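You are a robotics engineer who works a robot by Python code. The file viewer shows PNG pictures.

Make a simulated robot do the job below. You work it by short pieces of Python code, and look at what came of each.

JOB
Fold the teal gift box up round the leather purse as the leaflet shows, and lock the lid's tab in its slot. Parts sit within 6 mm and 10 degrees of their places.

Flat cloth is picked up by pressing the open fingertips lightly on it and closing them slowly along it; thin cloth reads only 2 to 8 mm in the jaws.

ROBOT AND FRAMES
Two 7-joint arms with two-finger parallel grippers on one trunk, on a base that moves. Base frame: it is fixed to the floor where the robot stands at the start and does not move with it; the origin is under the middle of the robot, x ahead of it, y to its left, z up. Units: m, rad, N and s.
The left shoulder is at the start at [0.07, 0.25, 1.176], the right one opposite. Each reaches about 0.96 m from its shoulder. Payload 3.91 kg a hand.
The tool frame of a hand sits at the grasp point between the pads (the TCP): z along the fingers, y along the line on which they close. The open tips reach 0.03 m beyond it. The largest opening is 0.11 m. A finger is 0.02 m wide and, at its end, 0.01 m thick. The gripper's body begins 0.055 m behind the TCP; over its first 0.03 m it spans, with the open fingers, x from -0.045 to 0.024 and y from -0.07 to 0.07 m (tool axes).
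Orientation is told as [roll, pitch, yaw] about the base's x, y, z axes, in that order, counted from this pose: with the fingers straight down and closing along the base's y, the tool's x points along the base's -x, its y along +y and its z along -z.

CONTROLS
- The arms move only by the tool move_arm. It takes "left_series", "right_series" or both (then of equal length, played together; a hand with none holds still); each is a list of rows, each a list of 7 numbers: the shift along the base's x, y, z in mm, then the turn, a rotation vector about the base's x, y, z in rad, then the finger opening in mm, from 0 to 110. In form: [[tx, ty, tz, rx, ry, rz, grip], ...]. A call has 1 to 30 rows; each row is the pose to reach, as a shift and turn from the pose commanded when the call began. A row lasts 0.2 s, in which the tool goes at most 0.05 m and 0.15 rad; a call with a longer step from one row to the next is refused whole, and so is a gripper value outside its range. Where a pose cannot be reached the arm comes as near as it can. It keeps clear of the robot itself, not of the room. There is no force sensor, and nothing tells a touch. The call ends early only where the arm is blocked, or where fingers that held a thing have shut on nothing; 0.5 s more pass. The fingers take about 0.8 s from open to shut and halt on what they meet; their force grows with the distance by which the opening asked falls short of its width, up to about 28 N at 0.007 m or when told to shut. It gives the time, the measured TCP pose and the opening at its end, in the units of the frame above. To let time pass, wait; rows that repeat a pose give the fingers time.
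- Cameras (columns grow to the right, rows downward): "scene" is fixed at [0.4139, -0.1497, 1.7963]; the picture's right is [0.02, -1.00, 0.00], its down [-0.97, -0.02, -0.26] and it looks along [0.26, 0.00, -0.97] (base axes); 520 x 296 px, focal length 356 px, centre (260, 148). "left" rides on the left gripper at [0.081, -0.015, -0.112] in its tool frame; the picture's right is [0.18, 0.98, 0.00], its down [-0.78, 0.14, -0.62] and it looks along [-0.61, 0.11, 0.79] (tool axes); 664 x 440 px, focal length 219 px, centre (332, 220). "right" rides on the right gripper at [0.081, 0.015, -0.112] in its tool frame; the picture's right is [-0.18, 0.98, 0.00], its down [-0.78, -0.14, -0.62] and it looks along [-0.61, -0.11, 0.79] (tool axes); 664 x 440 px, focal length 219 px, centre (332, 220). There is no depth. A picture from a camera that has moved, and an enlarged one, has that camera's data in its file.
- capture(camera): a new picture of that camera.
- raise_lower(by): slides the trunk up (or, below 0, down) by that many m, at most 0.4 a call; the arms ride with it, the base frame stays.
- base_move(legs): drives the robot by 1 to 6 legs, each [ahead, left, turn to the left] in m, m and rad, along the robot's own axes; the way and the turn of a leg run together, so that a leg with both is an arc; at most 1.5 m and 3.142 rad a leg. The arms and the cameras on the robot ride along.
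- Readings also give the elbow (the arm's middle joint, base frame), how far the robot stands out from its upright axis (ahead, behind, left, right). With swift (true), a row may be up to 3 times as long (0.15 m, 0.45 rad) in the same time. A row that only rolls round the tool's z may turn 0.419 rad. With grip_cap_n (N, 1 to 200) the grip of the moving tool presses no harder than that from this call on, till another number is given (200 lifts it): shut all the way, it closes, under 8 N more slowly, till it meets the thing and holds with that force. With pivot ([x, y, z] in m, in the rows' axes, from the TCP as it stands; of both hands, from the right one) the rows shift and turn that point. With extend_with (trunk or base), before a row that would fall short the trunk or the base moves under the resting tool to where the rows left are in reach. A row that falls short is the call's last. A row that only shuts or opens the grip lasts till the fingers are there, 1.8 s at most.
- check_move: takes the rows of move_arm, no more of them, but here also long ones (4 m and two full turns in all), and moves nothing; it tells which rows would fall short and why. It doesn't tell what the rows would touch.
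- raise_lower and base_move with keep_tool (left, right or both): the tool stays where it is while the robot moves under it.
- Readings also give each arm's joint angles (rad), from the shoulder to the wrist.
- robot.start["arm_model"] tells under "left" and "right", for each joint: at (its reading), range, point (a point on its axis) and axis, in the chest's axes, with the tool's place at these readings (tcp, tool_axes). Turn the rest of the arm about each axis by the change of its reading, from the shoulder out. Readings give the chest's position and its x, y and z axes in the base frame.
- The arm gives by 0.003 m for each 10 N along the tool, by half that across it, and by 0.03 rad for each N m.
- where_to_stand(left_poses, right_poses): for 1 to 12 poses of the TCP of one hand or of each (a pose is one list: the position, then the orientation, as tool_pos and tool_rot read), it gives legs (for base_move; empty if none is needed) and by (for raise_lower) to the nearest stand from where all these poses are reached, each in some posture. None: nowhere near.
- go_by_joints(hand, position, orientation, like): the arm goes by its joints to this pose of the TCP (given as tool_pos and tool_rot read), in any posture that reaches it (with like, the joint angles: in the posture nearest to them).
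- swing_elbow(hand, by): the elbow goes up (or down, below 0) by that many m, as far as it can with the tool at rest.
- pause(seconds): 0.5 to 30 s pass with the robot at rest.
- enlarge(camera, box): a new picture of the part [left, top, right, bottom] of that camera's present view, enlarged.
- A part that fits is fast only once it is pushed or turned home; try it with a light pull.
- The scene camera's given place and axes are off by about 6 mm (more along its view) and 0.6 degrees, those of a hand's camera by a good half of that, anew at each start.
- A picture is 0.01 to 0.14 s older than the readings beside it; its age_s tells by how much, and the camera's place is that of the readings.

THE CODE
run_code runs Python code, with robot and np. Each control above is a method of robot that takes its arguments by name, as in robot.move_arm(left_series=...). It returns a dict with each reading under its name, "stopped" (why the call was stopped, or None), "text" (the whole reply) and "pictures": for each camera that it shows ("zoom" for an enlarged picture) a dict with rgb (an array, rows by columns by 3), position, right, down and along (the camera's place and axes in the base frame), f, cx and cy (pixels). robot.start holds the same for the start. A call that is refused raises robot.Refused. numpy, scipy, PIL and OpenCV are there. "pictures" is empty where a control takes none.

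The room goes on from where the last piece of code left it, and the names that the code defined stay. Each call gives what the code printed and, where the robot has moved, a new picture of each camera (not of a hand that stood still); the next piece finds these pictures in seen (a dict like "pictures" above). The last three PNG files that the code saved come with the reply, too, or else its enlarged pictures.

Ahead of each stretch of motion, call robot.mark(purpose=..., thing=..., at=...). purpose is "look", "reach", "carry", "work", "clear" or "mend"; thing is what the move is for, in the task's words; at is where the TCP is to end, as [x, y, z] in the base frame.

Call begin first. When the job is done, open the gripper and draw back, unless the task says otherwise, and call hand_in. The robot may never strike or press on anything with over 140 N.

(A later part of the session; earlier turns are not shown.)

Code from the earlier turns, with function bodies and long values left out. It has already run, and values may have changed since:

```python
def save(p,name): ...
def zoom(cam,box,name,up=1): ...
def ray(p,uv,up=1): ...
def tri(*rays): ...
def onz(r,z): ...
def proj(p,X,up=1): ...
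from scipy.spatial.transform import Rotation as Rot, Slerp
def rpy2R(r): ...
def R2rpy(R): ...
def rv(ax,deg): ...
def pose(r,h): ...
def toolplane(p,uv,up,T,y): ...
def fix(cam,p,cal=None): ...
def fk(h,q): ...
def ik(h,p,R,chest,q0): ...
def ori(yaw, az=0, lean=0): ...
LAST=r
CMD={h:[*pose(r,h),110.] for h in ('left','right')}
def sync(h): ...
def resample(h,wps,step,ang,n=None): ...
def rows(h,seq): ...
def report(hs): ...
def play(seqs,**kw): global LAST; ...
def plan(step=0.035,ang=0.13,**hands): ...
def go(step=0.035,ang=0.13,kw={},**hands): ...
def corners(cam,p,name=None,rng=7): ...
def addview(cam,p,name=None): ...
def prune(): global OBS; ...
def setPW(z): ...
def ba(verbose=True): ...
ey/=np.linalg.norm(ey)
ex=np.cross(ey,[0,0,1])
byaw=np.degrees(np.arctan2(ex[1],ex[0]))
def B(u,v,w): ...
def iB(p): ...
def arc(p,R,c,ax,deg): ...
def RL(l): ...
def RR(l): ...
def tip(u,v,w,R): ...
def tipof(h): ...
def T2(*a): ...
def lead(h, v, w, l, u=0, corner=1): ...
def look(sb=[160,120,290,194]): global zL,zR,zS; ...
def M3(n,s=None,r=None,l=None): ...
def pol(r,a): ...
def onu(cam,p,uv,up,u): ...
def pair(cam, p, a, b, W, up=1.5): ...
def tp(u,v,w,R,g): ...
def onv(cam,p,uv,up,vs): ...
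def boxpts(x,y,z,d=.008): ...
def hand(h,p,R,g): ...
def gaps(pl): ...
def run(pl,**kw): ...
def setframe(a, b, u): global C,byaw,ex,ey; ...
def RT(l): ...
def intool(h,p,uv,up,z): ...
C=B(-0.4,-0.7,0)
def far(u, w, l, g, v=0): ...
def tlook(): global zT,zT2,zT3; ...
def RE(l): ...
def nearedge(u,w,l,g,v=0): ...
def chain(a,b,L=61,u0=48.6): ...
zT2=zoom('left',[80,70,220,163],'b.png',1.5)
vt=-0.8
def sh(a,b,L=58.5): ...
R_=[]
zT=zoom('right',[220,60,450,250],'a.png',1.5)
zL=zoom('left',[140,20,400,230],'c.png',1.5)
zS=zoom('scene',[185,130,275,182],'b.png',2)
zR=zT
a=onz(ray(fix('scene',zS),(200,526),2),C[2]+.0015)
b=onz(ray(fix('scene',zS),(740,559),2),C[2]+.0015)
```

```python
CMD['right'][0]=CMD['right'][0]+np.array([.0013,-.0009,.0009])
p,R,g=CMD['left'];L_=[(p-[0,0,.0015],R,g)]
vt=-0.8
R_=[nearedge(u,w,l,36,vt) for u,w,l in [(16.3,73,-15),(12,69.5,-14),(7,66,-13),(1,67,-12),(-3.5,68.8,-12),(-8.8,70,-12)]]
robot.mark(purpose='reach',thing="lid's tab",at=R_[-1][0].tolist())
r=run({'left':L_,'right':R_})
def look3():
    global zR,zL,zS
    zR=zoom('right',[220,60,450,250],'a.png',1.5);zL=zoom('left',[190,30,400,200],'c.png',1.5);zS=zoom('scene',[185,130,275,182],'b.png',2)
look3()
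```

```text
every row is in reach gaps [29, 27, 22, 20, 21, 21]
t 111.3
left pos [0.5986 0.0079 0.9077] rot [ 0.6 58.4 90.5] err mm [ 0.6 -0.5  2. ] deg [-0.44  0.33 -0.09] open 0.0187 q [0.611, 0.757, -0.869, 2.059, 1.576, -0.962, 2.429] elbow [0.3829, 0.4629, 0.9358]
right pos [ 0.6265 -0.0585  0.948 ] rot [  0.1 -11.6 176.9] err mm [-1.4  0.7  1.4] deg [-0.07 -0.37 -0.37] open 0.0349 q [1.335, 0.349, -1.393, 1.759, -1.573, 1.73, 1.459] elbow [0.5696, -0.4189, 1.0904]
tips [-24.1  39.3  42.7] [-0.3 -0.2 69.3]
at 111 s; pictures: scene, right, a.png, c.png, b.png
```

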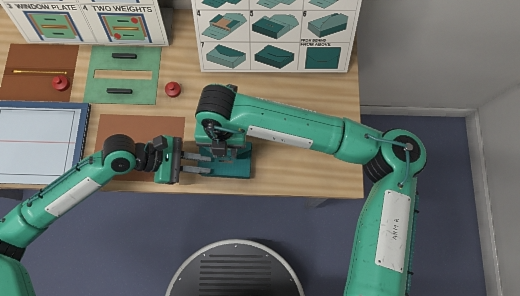

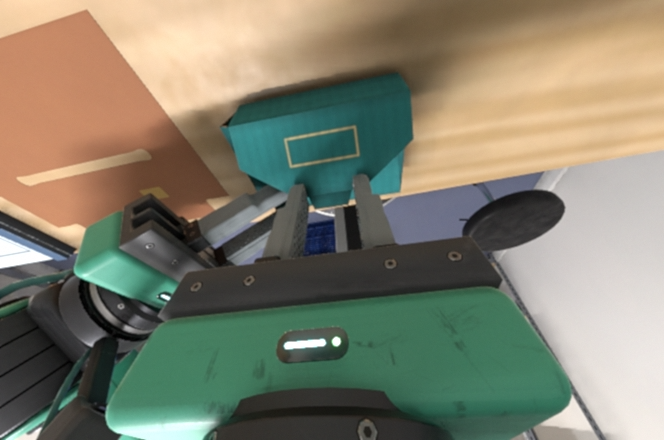

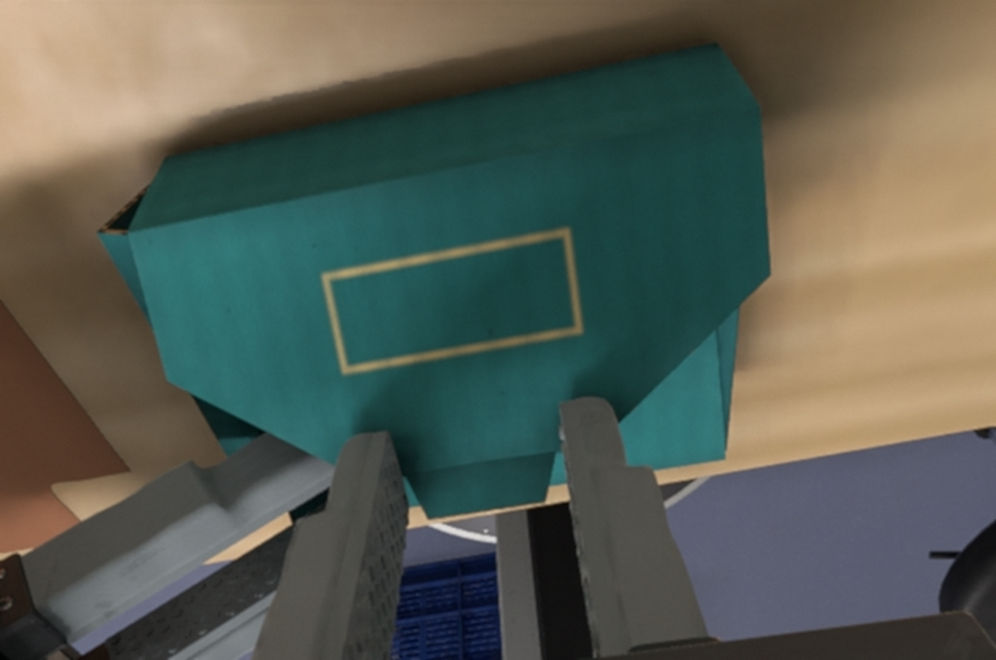

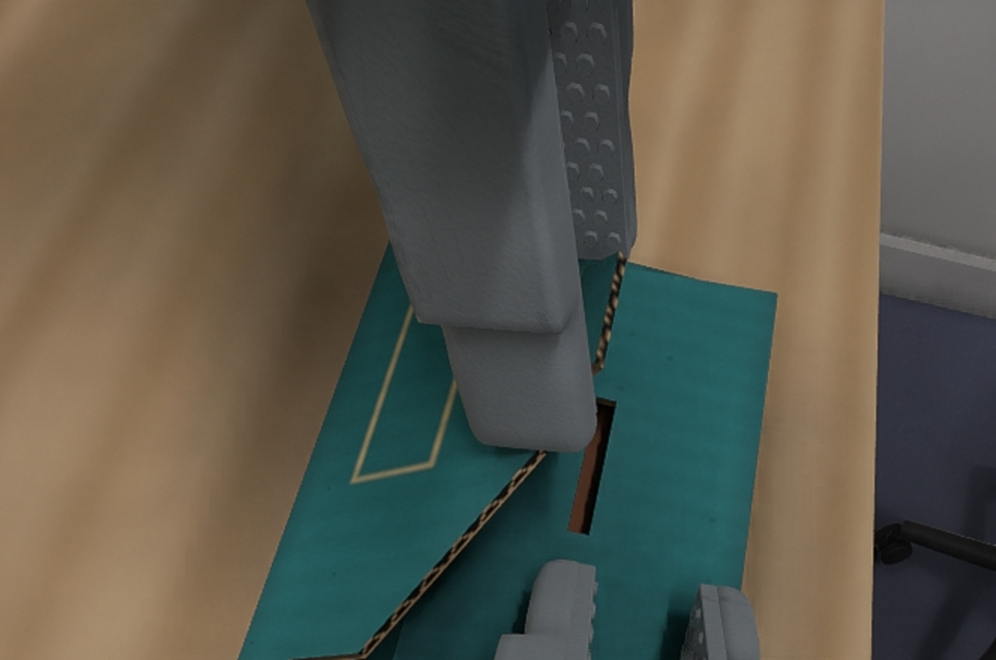

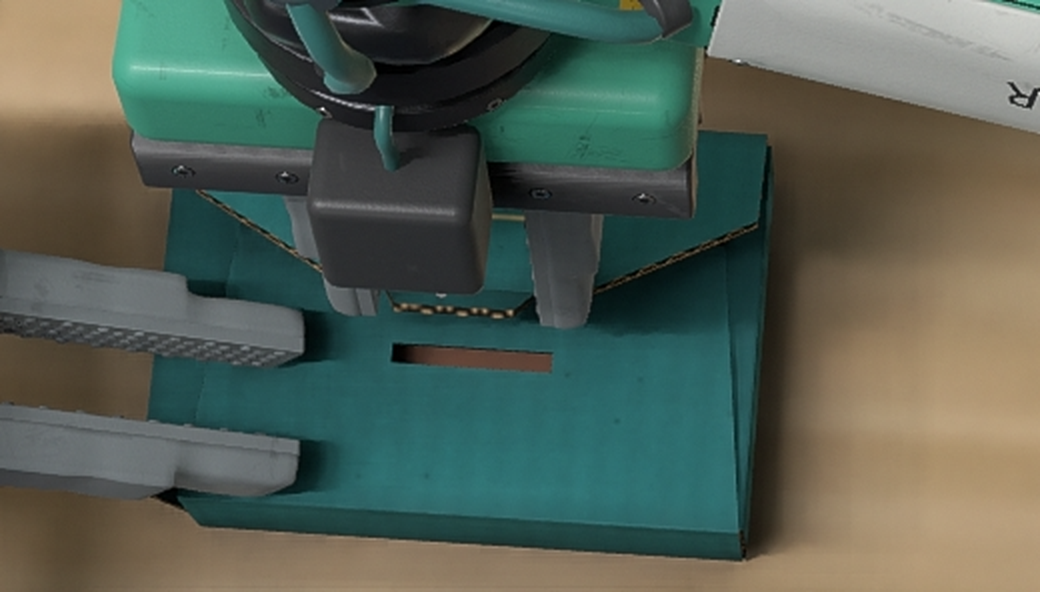

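```python
def TL_(x): p,R=pose(LAST,'right');return (1000*R.T@(B(*x)-p)).round(1)
for n,a in [('tipL',((396,304),(428,519),(594,370))),('tipR',((515,310),(545,501),(621,254))),('rootL',((388,289),(408,477),None)),('rootR',((533,296),(555,453),None))]:
    print('   tool',TL_(M3(n,*a)))
print(intool('right',zR,(408,477),1.5,30),intool('right',zR,(555,453),1.5,30),intool('right',zR,(409,512),1.5,30),intool('right',zR,(387,432),1.5,30),intool('right',zR,(558,403),1.5,30))
```

```text
tipL [-8.4 12.2 76.4] [0.3, 0.6, 0.8]
   tool [ -9.5 -12.3  24.7]
tipR [ -8.4 -13.8  77.1] [0.3, 1.1, 1.3]
   tool [-9.4 13.7 24. ]
rootL [-2.9 15.7 67.3] [0.0, 0.0]
   tool [ -2.3 -15.9  32.5]
rootR [ -2.6 -16.7  67.6] [0.3, 0.3]
   tool [-1.8 16.5 32.1]
[ -0.8 -15.3  30. ] [-0.5 16.8 30. ] [ -9.8 -17.3  30. ] [ 10.6 -17.   30. ] [10.9 18.8 30. ]
at 111 s; pictures: none, as the robot has not moved
```

```python
def hinge(u,w,l,g,v=-0.8,t=(-1,0,31)):
    R=RE(l);return (B(u,v,w)-R@np.array(t)/1000,R,g)
def hp(a,b,L=58):
    u,w=chain(a,b,L,46.4);return u,w+.4
p,R,g=CMD['right'];print(iB(p+R@np.array([-.001,0,.031])),hp(90,56.5))
R_=[(p,R,24)]+[hinge(*hp(a,b),l,24) for a,b,l in [(88,54,-11),(83,49,-8),(77,44,-4),(70,39,1),(62,34,6),(54,30,12),(46,26,18),(39,23,24),(32,21,30),(27,19,35),(24,18,39)]]
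robot.mark(purpose='work',thing="lid's tab",at=R_[-1][0].tolist())
r=run({'right':R_})
zT=zoom('right',[250,130,420,250],'a.png',1.5);zL=zoom('left',[60,20,260,160],'c.png',1.5)
```

```text
[-0.2 -0.8 67.2] (np.float64(-1.9653776798957523), np.float64(67.81234514809938))
every row is in reach gaps [24, 26, 26, 27, 27, 27, 27, 27, 28, 34, 32, 32]
t 114.5
right pos [ 0.721  -0.0642  0.9281] rot [  0.3  39.1 177.4] err mm [-1.8 -0.6 -0.1] deg [-0.27 -0.12 -0.08] open 0.0243 q [1.388, 0.372, -1.635, 1.913, -2.461, 1.541, 1.634] elbow [0.5744, -0.4281, 1.1059]
tips [-23.7  39.2  42.7] [119.4  -1.6  55.5]
at 115 s; pictures: scene, right, a.png, c.png
```

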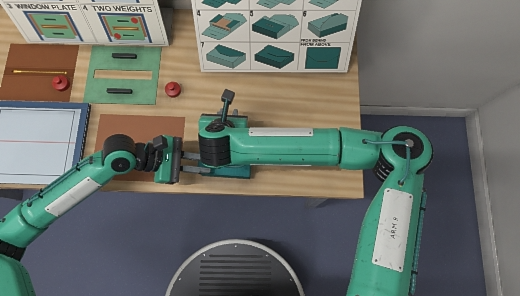

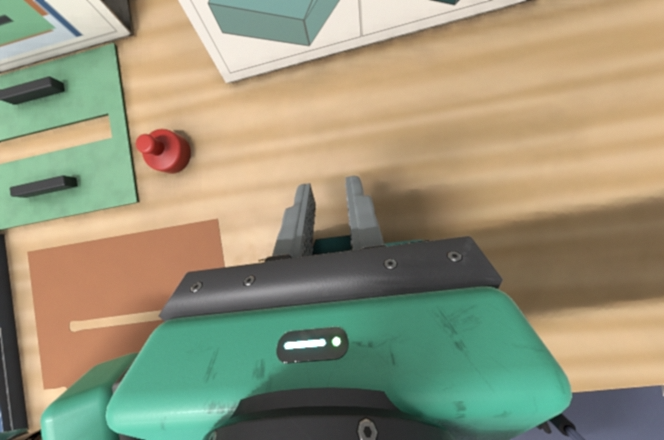

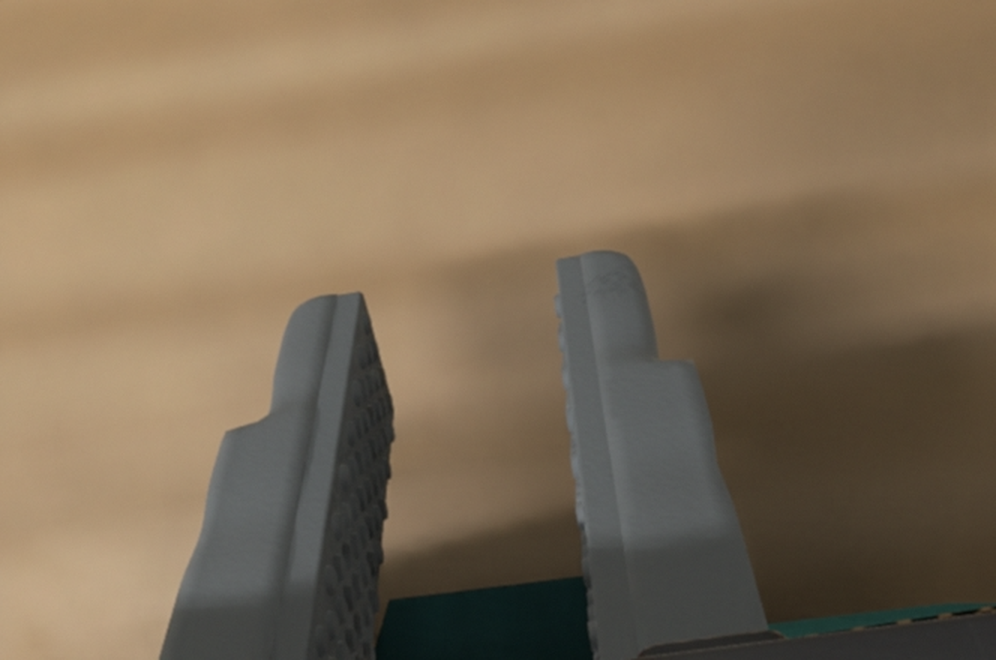

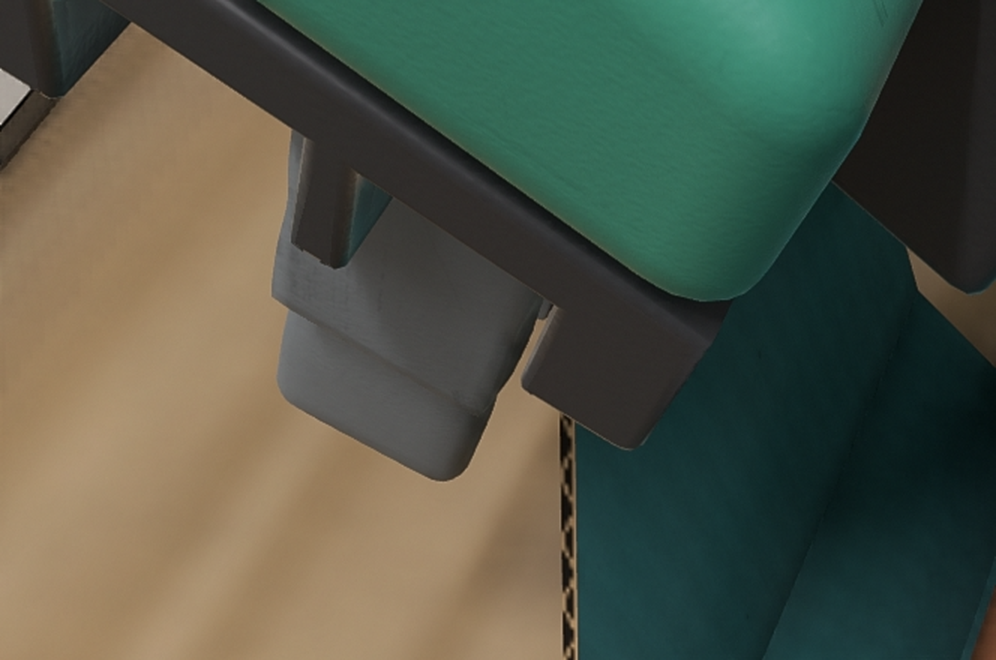

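```python
for z in (-15,-5,5,15): print(z,intool('right',zT,(390,600),1.5,z),iB(pose(LAST,'right')[0]+pose(LAST,'right')[1]@intool('right',zT,(390,600),1.5,z)/1000))
zT=zoom('right',[240,205,450,275],'a.png',1.5);zL=zoom('left',[100,30,400,240],'c.png',1.5)
```

```text
-15 [ -3.8  -9.  -15. ] [88.   7.6 88. ]
-5 [-12.8 -11.6  -5. ] [87.4 10.1 74.5]
5 [-21.8 -14.3   5. ] [86.7 12.8 61.1]
15 [-30.8 -16.9  15. ] [86.  15.3 47.6]
at 115 s; pictures: a.png, c.png
```

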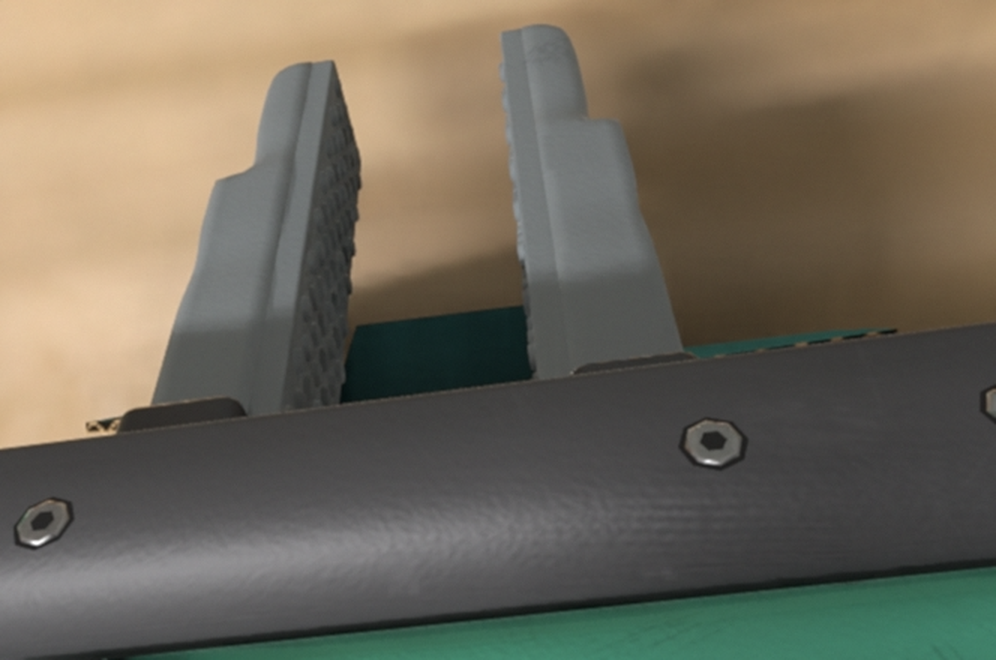

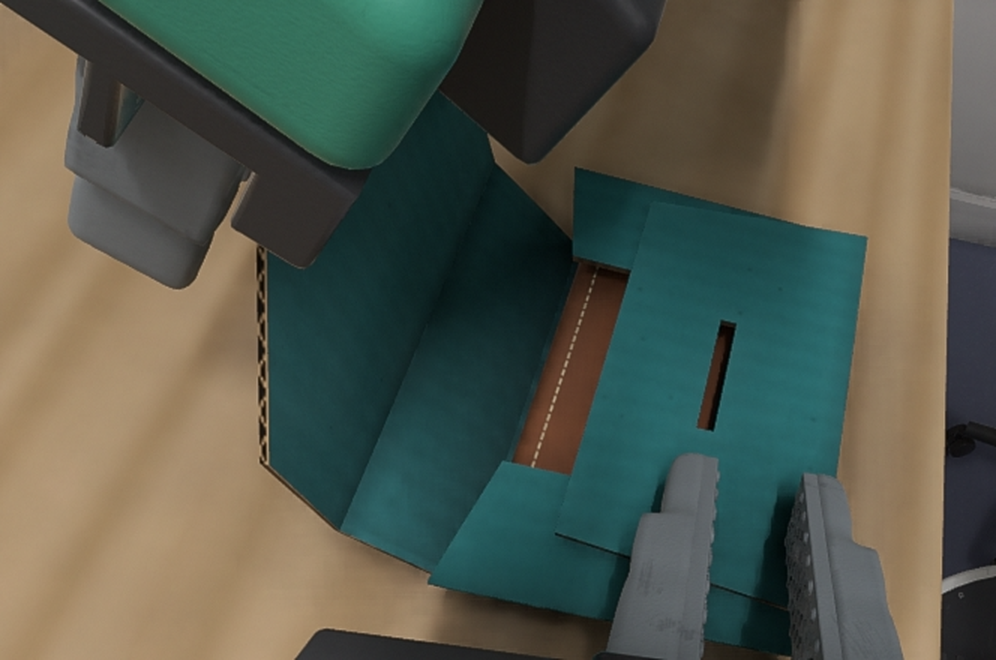

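```python
zR=zT
M3('lidSL',None,(88,428),(265,462));M3('lidSR',None,(895,333),(486,133))
print(onv('left',zL,(343,531),1.5,[63]),onv('left',zL,(495,163),1.5,[-64]))
for w_ in (70,80,90,95): print(iB(onz(ray(fix('right',zT),(356,326),1.5),C[2]+w_/1000)),iB(onz(ray(fix('right',zT),(345,370),1.5),C[2]+w_/1000)))
```

```text
lidSL [74.6 58.9 54.9] [1.4, 1.4]
lidSR [ 71.7 -74.1  30.8] [0.2, 0.2]
[array([63.3, 63. , 37.3])] [array([ 66.5, -64. ,  29.9])]
[87.  11.2 70. ] [80.9 13.6 70. ]
[87.5  9.2 80. ] [81.9 11.5 80. ]
[88.   7.3 90. ] [82.8  9.4 90. ]
[88.2  6.4 95. ] [83.2  8.4 95. ]
at 115 s; pictures: none, as the robot has not moved
```

```python
Rm=Slerp([0,1],Rot.from_matrix([RE(15),RT(-8)]))
pl=plan(step=.03,ang=.145,right=[tp(126,-2,60,RE(15),30),tp(126,-3,90,Rm(.35).as_matrix(),36),tp(108,-4,108,Rm(.7).as_matrix(),40),tp(92,-4,108,RT(-8),40)])
robot.mark(purpose='mend',thing="lid's tab",at=pl['right'][-1][0].tolist())
r=run(pl,grip_cap_n=200)
def look4():
    global zR,zL,zS
    zR=zoom('right',[150,90,410,262],'a.png',1.5);zL=zoom('left',[70,0,400,240],'c.png',1.5);zS=zoom('scene',[175,110,295,182],'b.png',2)
look4()
```

```text
every row is in reach gaps [33, 34, 42, 49, 56, 65, 75, 81, 82, 79, 76, 74, 76, 79, 82]
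t 118.2
right pos [ 0.7161 -0.0672  0.9869] rot [ -7.8   0.2 -92.9] err mm [-0.5 -0.7 -0.1] deg [ 0.22 -0.22 -0.19] open 0.0393 q [1.487, 0.318, -1.452, 1.522, -1.525, 1.695, -0.311] elbow [0.5826, -0.4052, 1.148]
tips [-24.   40.3  43.2] [ 91.6  -4.5 107.9]
at 118 s; pictures: scene, right, a.png, c.png, b.png
```

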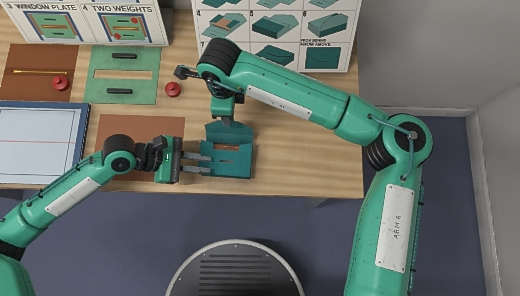

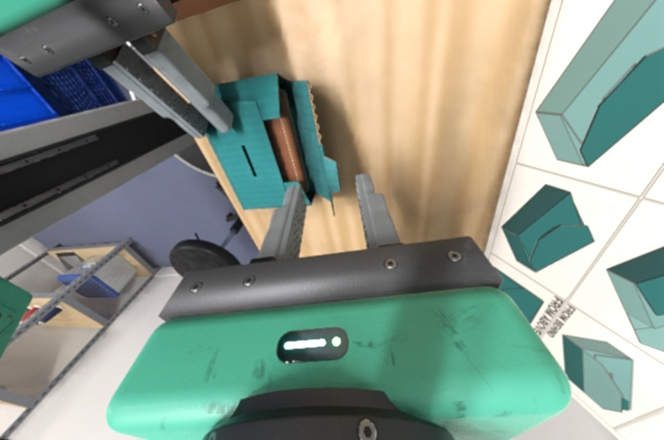

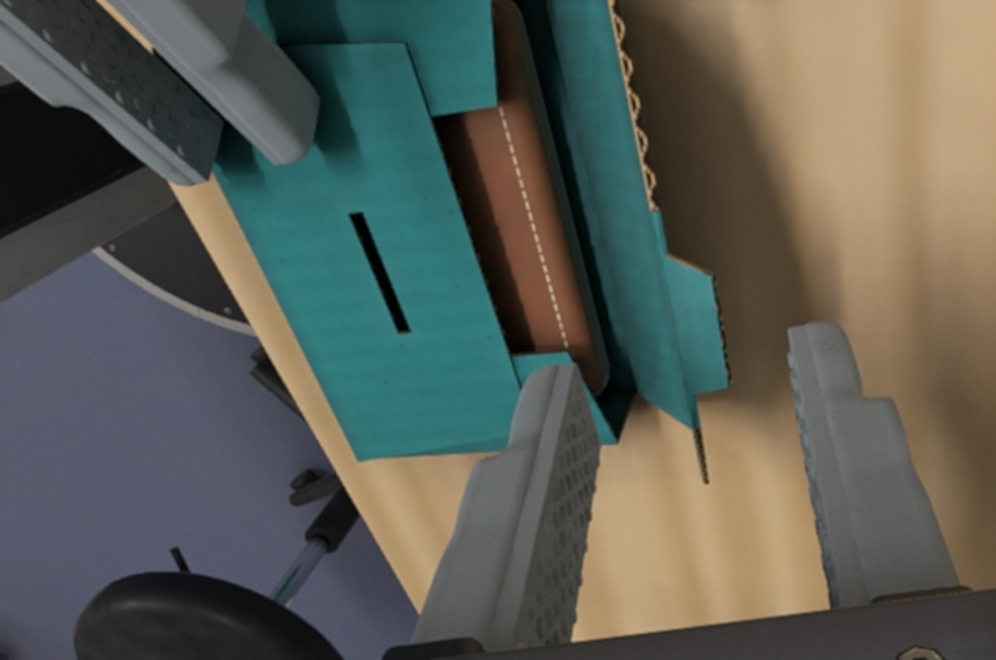

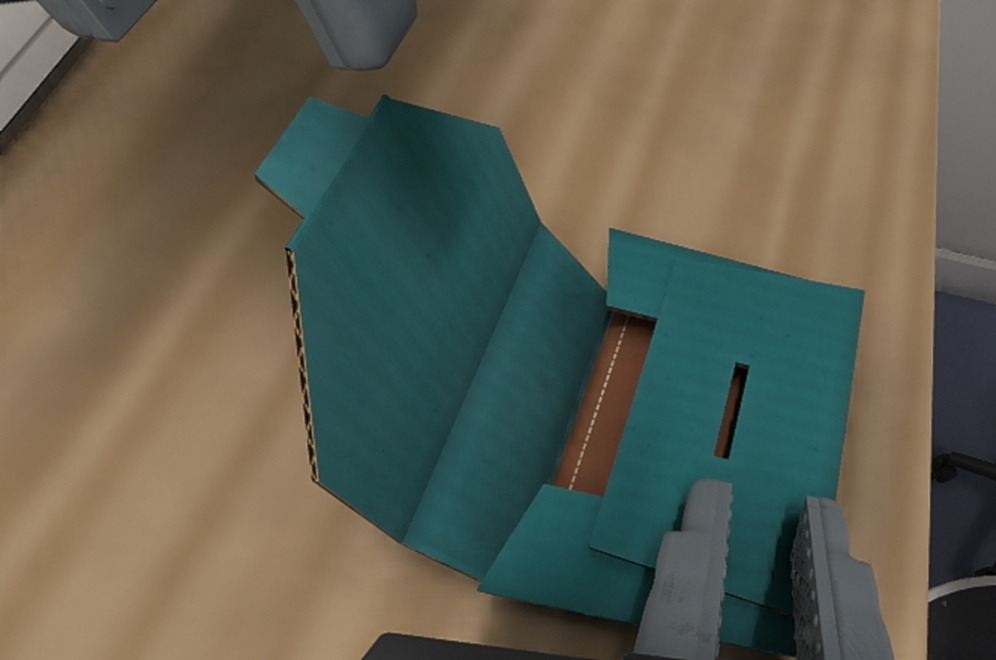

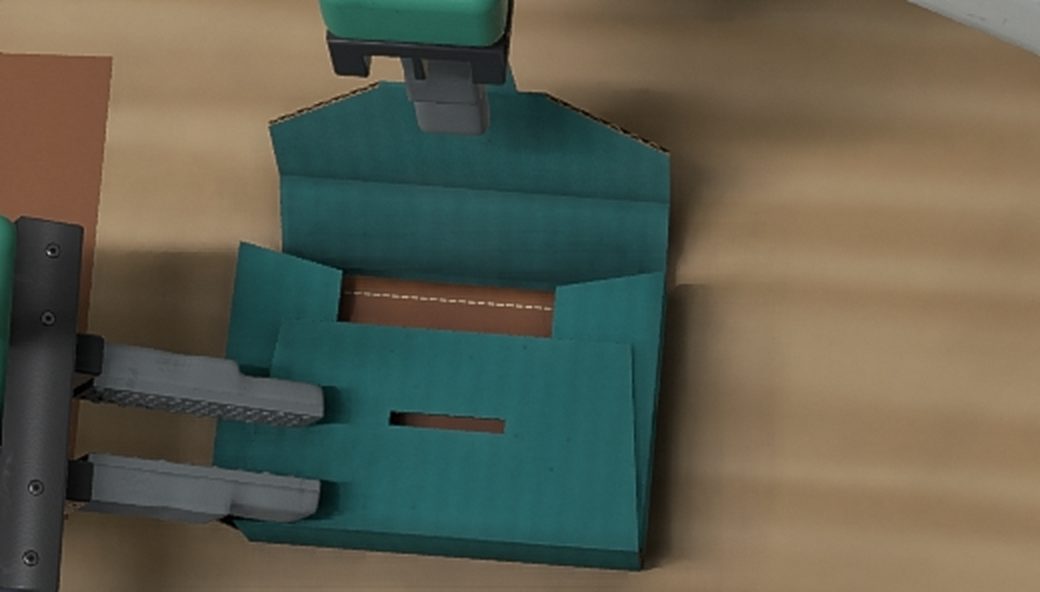

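```python
a=onz(ray(fix('scene',zS),(248,540),2),C[2]+.0015);b=onz(ray(fix('scene',zS),(640,570),2),C[2]+.0015)
setframe(a,b,-47.3)
M3('lidTL',(379,87),(652,211),(293,250));M3('lidTR',(545,96),(693,428),(388,97));M3('tabTL',None,(712,277),(255,175));M3('tabTR',None,(727,386),(310,97))
M3('rootL',None,(664,255),(306,215));M3('rootR',(517,91),(690,393),(371,119))
M3('lidCL',(281,174),None,(404,541));M3('lidCR',(668,203),None,(540,222));M3('lidSL',(270,126),None,(318,481));M3('lidSR',(669,155),None,(500,128))
M3('wLF',(240,241),None,(477,590));M3('wRF',(664,270),(617,444),(610,228));M3('crR',(637,551),(358,460),(864,291));print(tipof('left'),tipof('right'))
```

```text
frame [ 0.6211 -0.0591  0.8493] -3.574102325564911 0.12752908305497782
lidTL [83.5 24.3 82.5] [1.5, 1.8, 2.2]
lidTR [ 83.6 -26.7  83.3] [1.1, 1.5, 2.1]
tabTL [94.9  9.7 85.4] [1.5, 1.5]
tabTR [ 94.3 -15.9  85.9] [1.7, 1.7]
rootL [85.  13.8 82. ] [1.8, 1.8]
rootR [ 84.4 -17.9  83.1] [1.1, 1.7, 2.5]
lidCL [66.9 61.5 31.3] [1.1, 1.1]
lidCR [ 67.6 -64.   29.6] [0.7, 0.7]
lidSL [74.7 61.8 58.5] [0.8, 0.8]
lidSR [ 74.7 -64.4  57.8] [1.0, 1.0]
wLF [43.  71.7 34.9] [0.6, 0.6]
wRF [ 45.  -65.3  31.5] [0.9, 1.8, 2.3]
crR [-46.2 -64.4  33.3] [0.9, 2.0, 2.0]
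[-25.   41.   43.2] [ 91.3  -2.1 107.9]
at 118 s; pictures: none, as the robot has not moved
```

```python
vt=-2
R_=[far(u,w,l,g,vt) for u,w,l,g in [(106,96,-9,36),(101,84,-10,30),(97,77.5,-10,30),(92,79.5,-10,30),(81,87,-10,26),(66,91.8,-10,22),(51,93.5,-9,17),(40,93,-8,13),(38,92.8,-8,13)]]
robot.mark(purpose='mend',thing="lid's tab",at=R_[-1][0].tolist())
r=run({'right':R_})
zR=zoom('right',[230,100,410,220],'a.png',1.5);zL=zoom('left',[150,0,400,180],'c.png',1.5);zS=zoom('scene',[185,125,275,177],'b.png',2)
```

```text
every row is in reach gaps [81, 82, 78, 75, 73, 69, 61, 50, 48]
t 120.3
right pos [ 0.656  -0.0644  0.9726] rot [ -8.1  -0.1 -93.9] err mm [-0.6 -1.  -0.1] deg [-0.05  0.08 -0.33] open 0.0126 q [1.456, 0.358, -1.463, 1.716, -1.531, 1.674, -0.143] elbow [0.5793, -0.4226, 1.1356]
tips [-25.   41.   43.2] [31.  -3.1 93.6]
at 120 s; pictures: scene, right, a.png, c.png, b.png
```

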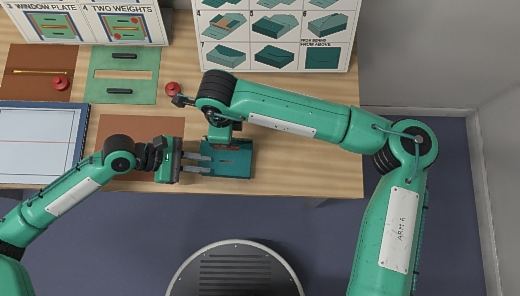

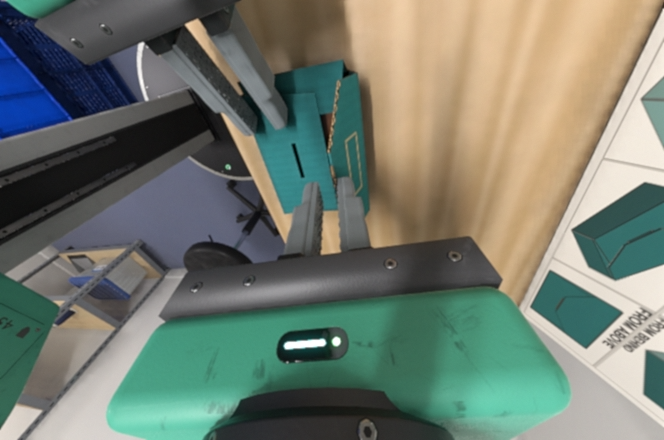

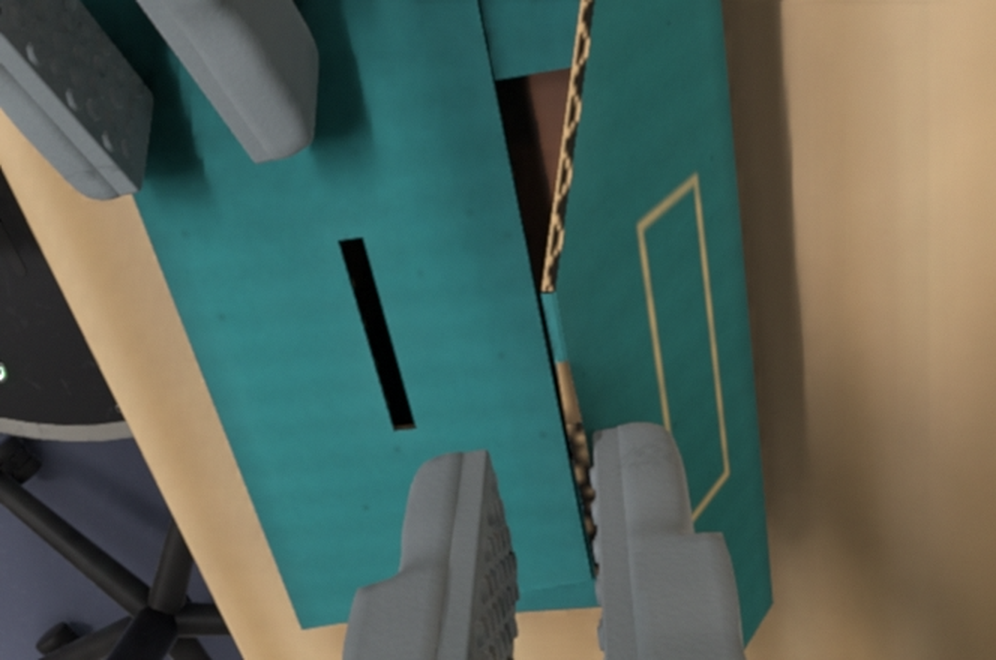

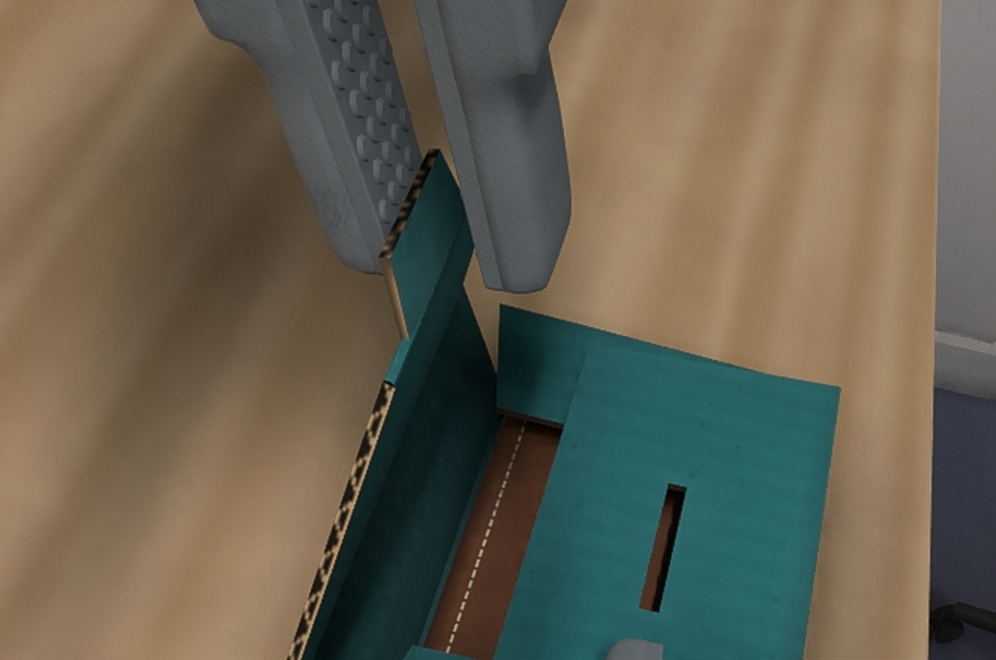

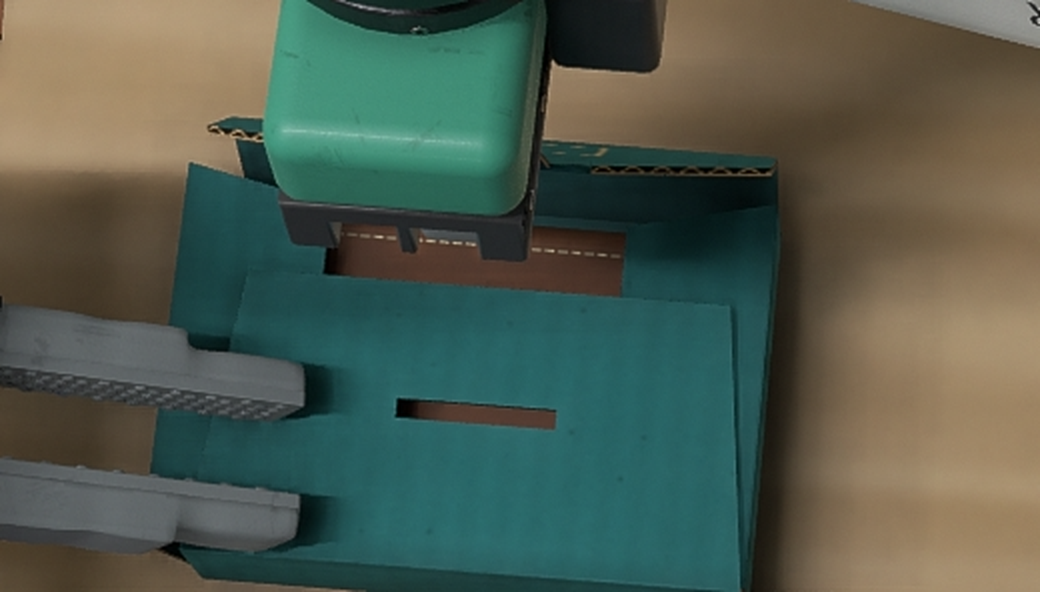

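```python
for n,a in [('tipL',(None,(578,428),(387,256))),('rootL',(None,(564,363),(406,338))),('shoulderL',(None,(548,292),(391,383))),('nearpad',(None,(487,450),(486,287)))]:
    print('   tool',TL_(M3(n,*a)))
print([onv('left',zL,uv,1.5,[v]) for uv,v in [((387,256),12.3),((406,338),15.9),((391,383),25),((486,287),7.3)]])
```

```text
tipL [37.2  8.9 97.3] [1.5, 1.5]
   tool [12.   5.6 25.5]
rootL [34.8 13.4 87.6] [1.5, 1.5]
   tool [16.5  4.5 35.4]
shoulderL [34.5 22.9 87.4] [1.6, 1.6]
   tool [26.   4.2 35.6]
nearpad [23.6  5.1 93.4] [1.4, 1.4]
   tool [ 8.1 -7.3 31.2]
[[array([ 34.2,  12.3, 101.6])], [array([32.3, 15.9, 91.6])], [array([31.9, 25. , 91.4])], [array([21.7,  7.3, 96.7])]]
at 120 s; pictures: none, as the robot has not moved
```

```python
def hingeT(u,w,l,g,v=-2):
    R=RT(l);return (B(u,v,w)-R@np.array([0,0,.0348]),R,g)
def hp(a,b,L=58):
    u,w=chain(a,b,L,47.3);return u,w+.7
p0=far(37.6,92.8,-8,1.5,vt);print(iB(p0[0]+p0[1]@np.array([0,0,.0348])),[np.round(hp(a,b),1) for a,b in [(80,29),(76,34),(72,40)]])
R_=[far(37.8,92.8,-8,7,vt),(*p0[:2],0),(*p0[:2],0)]+[hingeT(*hp(a,b),l,0) for a,b,l in [(68,36,-7),(59,31,-5),(48,26,-3),(37,21,-1),(26,17,1),(16,13,3),(8,9,5),(3,4,6.5),(0.3,1,7)]]
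robot.mark(purpose='work',thing="lid's tab",at=R_[-1][0].tolist())
r=run({'right':R_});tlook()
```

```text
[36.2 -2.  88.2] [array([34.4, 90.4]), array([35.8, 89.6]), array([36.2, 88.2])]
every row is in reach gaps [51, 53, 53, 61, 75, 78, 83, 88, 86, 83, 75, 72]
t 123.2
right pos [ 0.7565 -0.0702  0.8873] rot [  7.2   0.  -93.7] err mm [ 0.4 -0.6  0.3] deg [-0.01 -0.16 -0.1 ] open 0.0009 q [1.393, 0.318, -1.578, 1.517, -1.861, 1.463, -0.291] elbow [0.5802, -0.4055, 1.1085]
tips [-24.8  40.8  43.2] [139.6  -2.6   8.2]
at 123 s; pictures: scene, right, a.png, b.png, c.png
```

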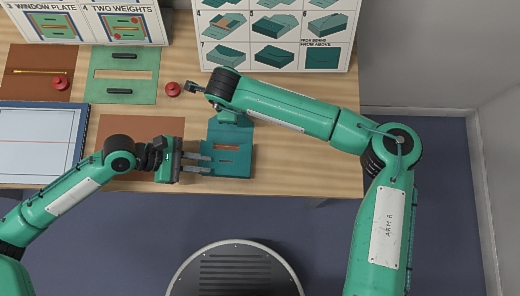

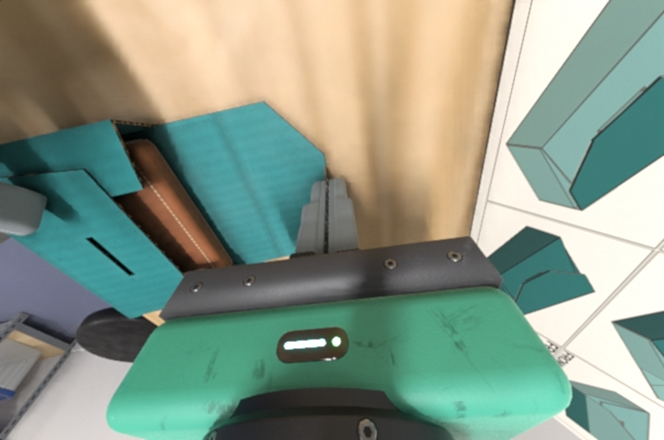

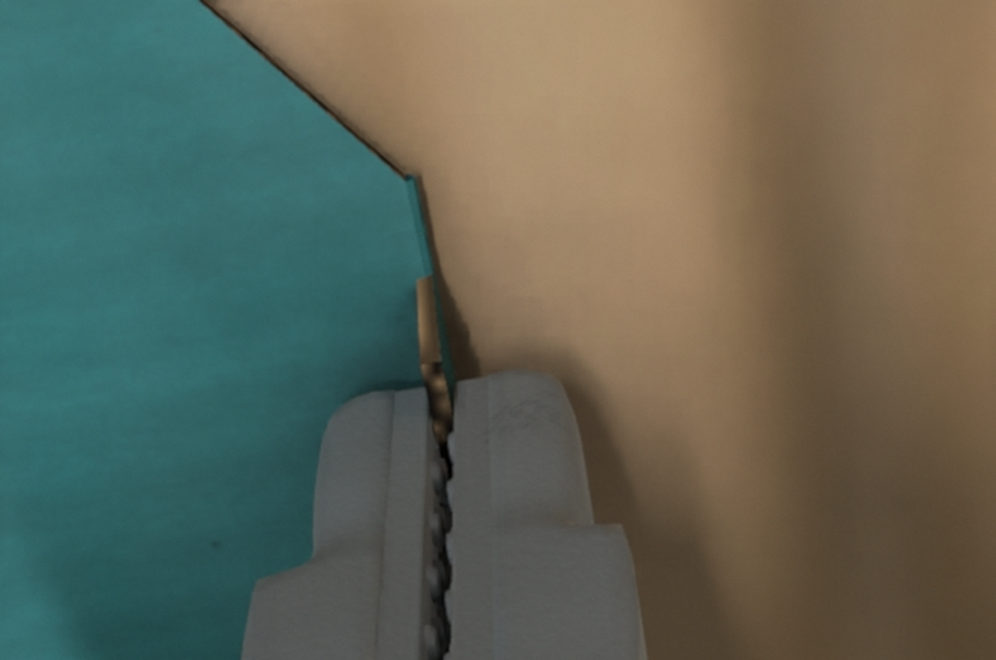

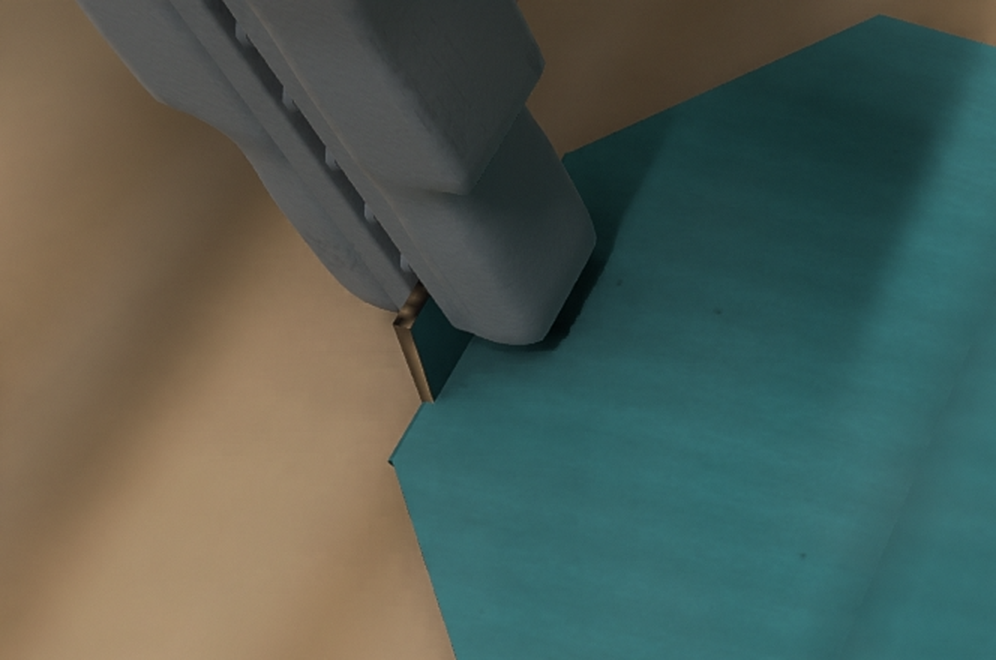

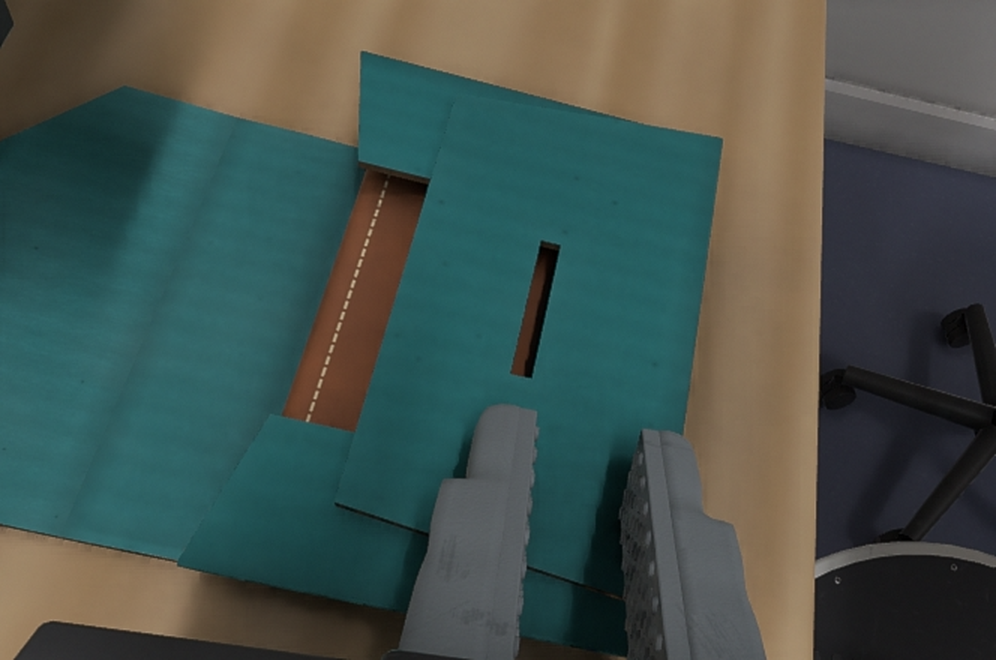

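```python
R_=[far(u,w,l,g,vt) for u,w,l,g in [(139.8,8.0,7.5,13),(139.8,8.1,9,26),(139.8,8.3,11.3,26),(137,8.0,13,20),(134,7.0,14.5,14),(131.5,5.5,13.5,9)]]
robot.mark(purpose='work',thing="lid's tab",at=R_[-1][0].tolist())
r=run({'right':R_});tlook()
```

```text
every row is in reach gaps [67, 59, 56, 53, 50, 52]
t 124.6
right pos [ 0.7395 -0.0687  0.884 ] rot [ 13.6   0.3 -93.7] err mm [-1.3 -0.1  1.1] deg [ 0.33 -0.16 -0.1 ] open 0.0087 q [1.391, 0.347, -1.609, 1.639, -1.984, 1.429, -0.176] elbow [0.5728, -0.4179, 1.1055]
tips [-25.4  41.3  43.2] [125.9  -2.    5.5]
at 125 s; pictures: scene, right, a.png, b.png, c.png
```

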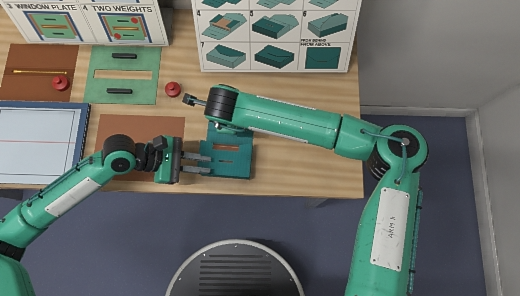

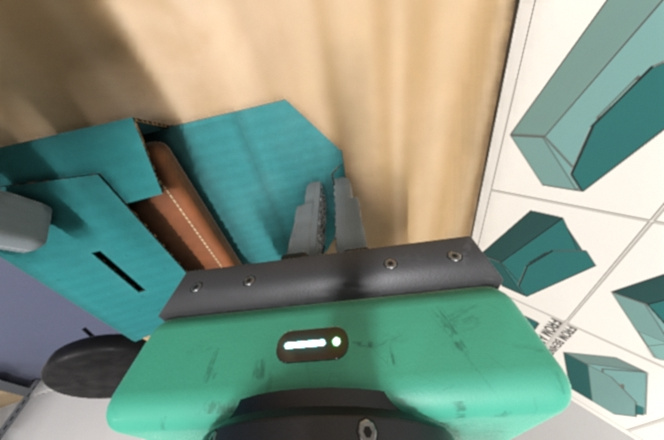

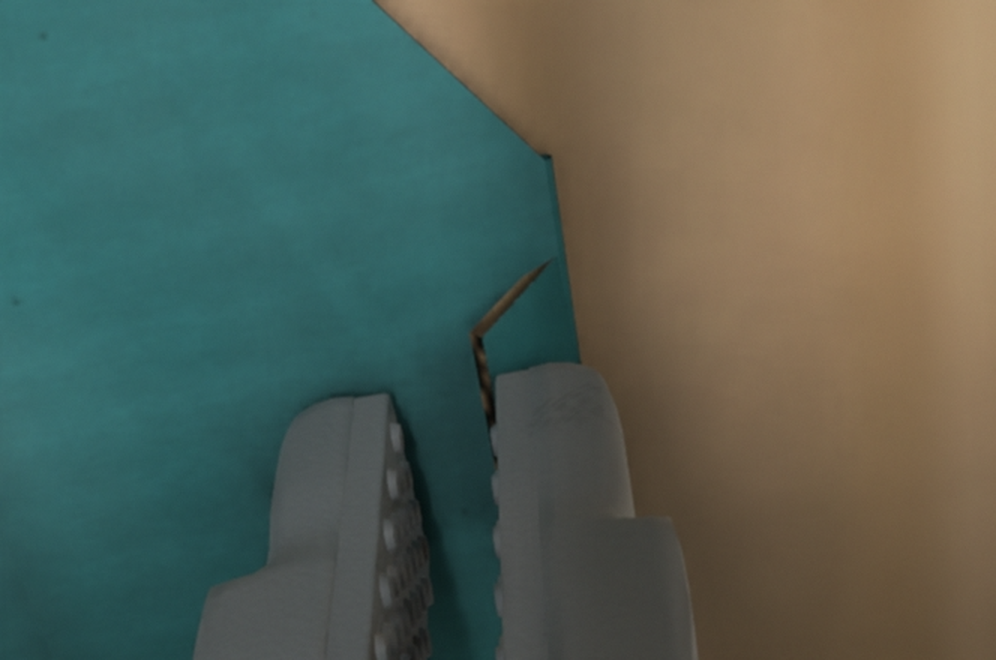

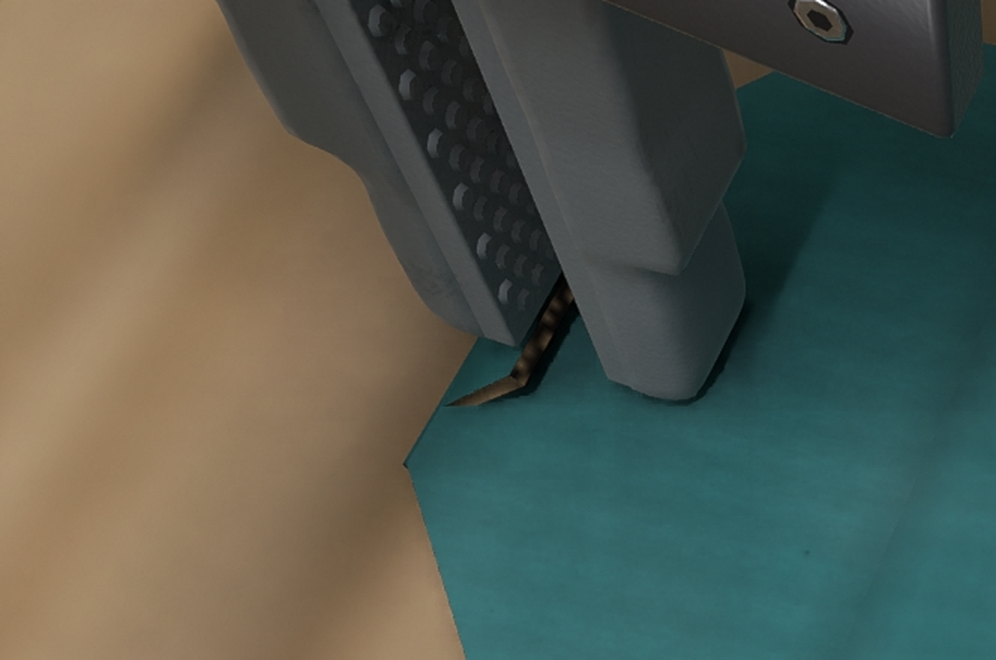

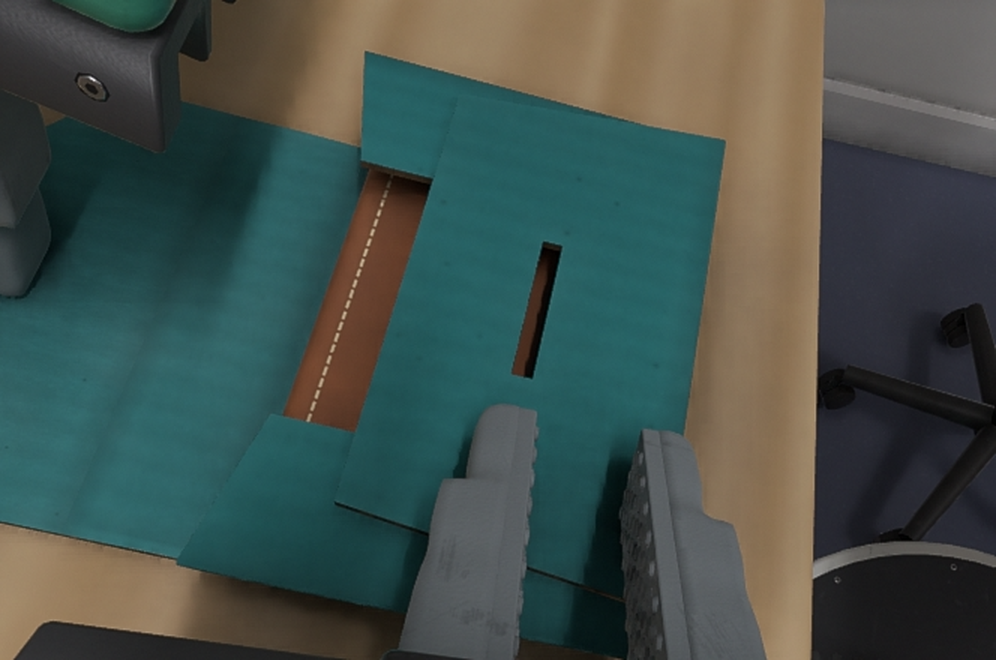

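```python
zR,zL=zT,zT2
M3('tip',None,(476,334),(518,380));M3('root',None,(556,259),(443,407))
R_=[far(139,8,12,18,vt),far(147.5,10.5,12,27,vt)]
robot.mark(purpose='clear',thing="lid's tab",at=R_[-1][0].tolist())
r=run({'right':R_});tlook()
```

```text
tip [130.5   9.2   2.2] [0.7, 0.7]
root [140.1  13.   -1.6] [0.4, 0.4]
every row is in reach gaps [57, 61]
t 125.3
right pos [ 0.7482 -0.069   0.8857] rot [ 11.9   0.2 -93.8] err mm [-0.6  0.1 -0.6] deg [ 0.18  0.07 -0.22] open 0.0268 q [1.395, 0.337, -1.599, 1.595, -1.946, 1.436, -0.218] elbow [0.5767, -0.4128, 1.1063]
tips [-25.5  41.   43.2] [133.7  -1.9   7. ]
at 125 s; pictures: scene, right, a.png, b.png, c.png
```

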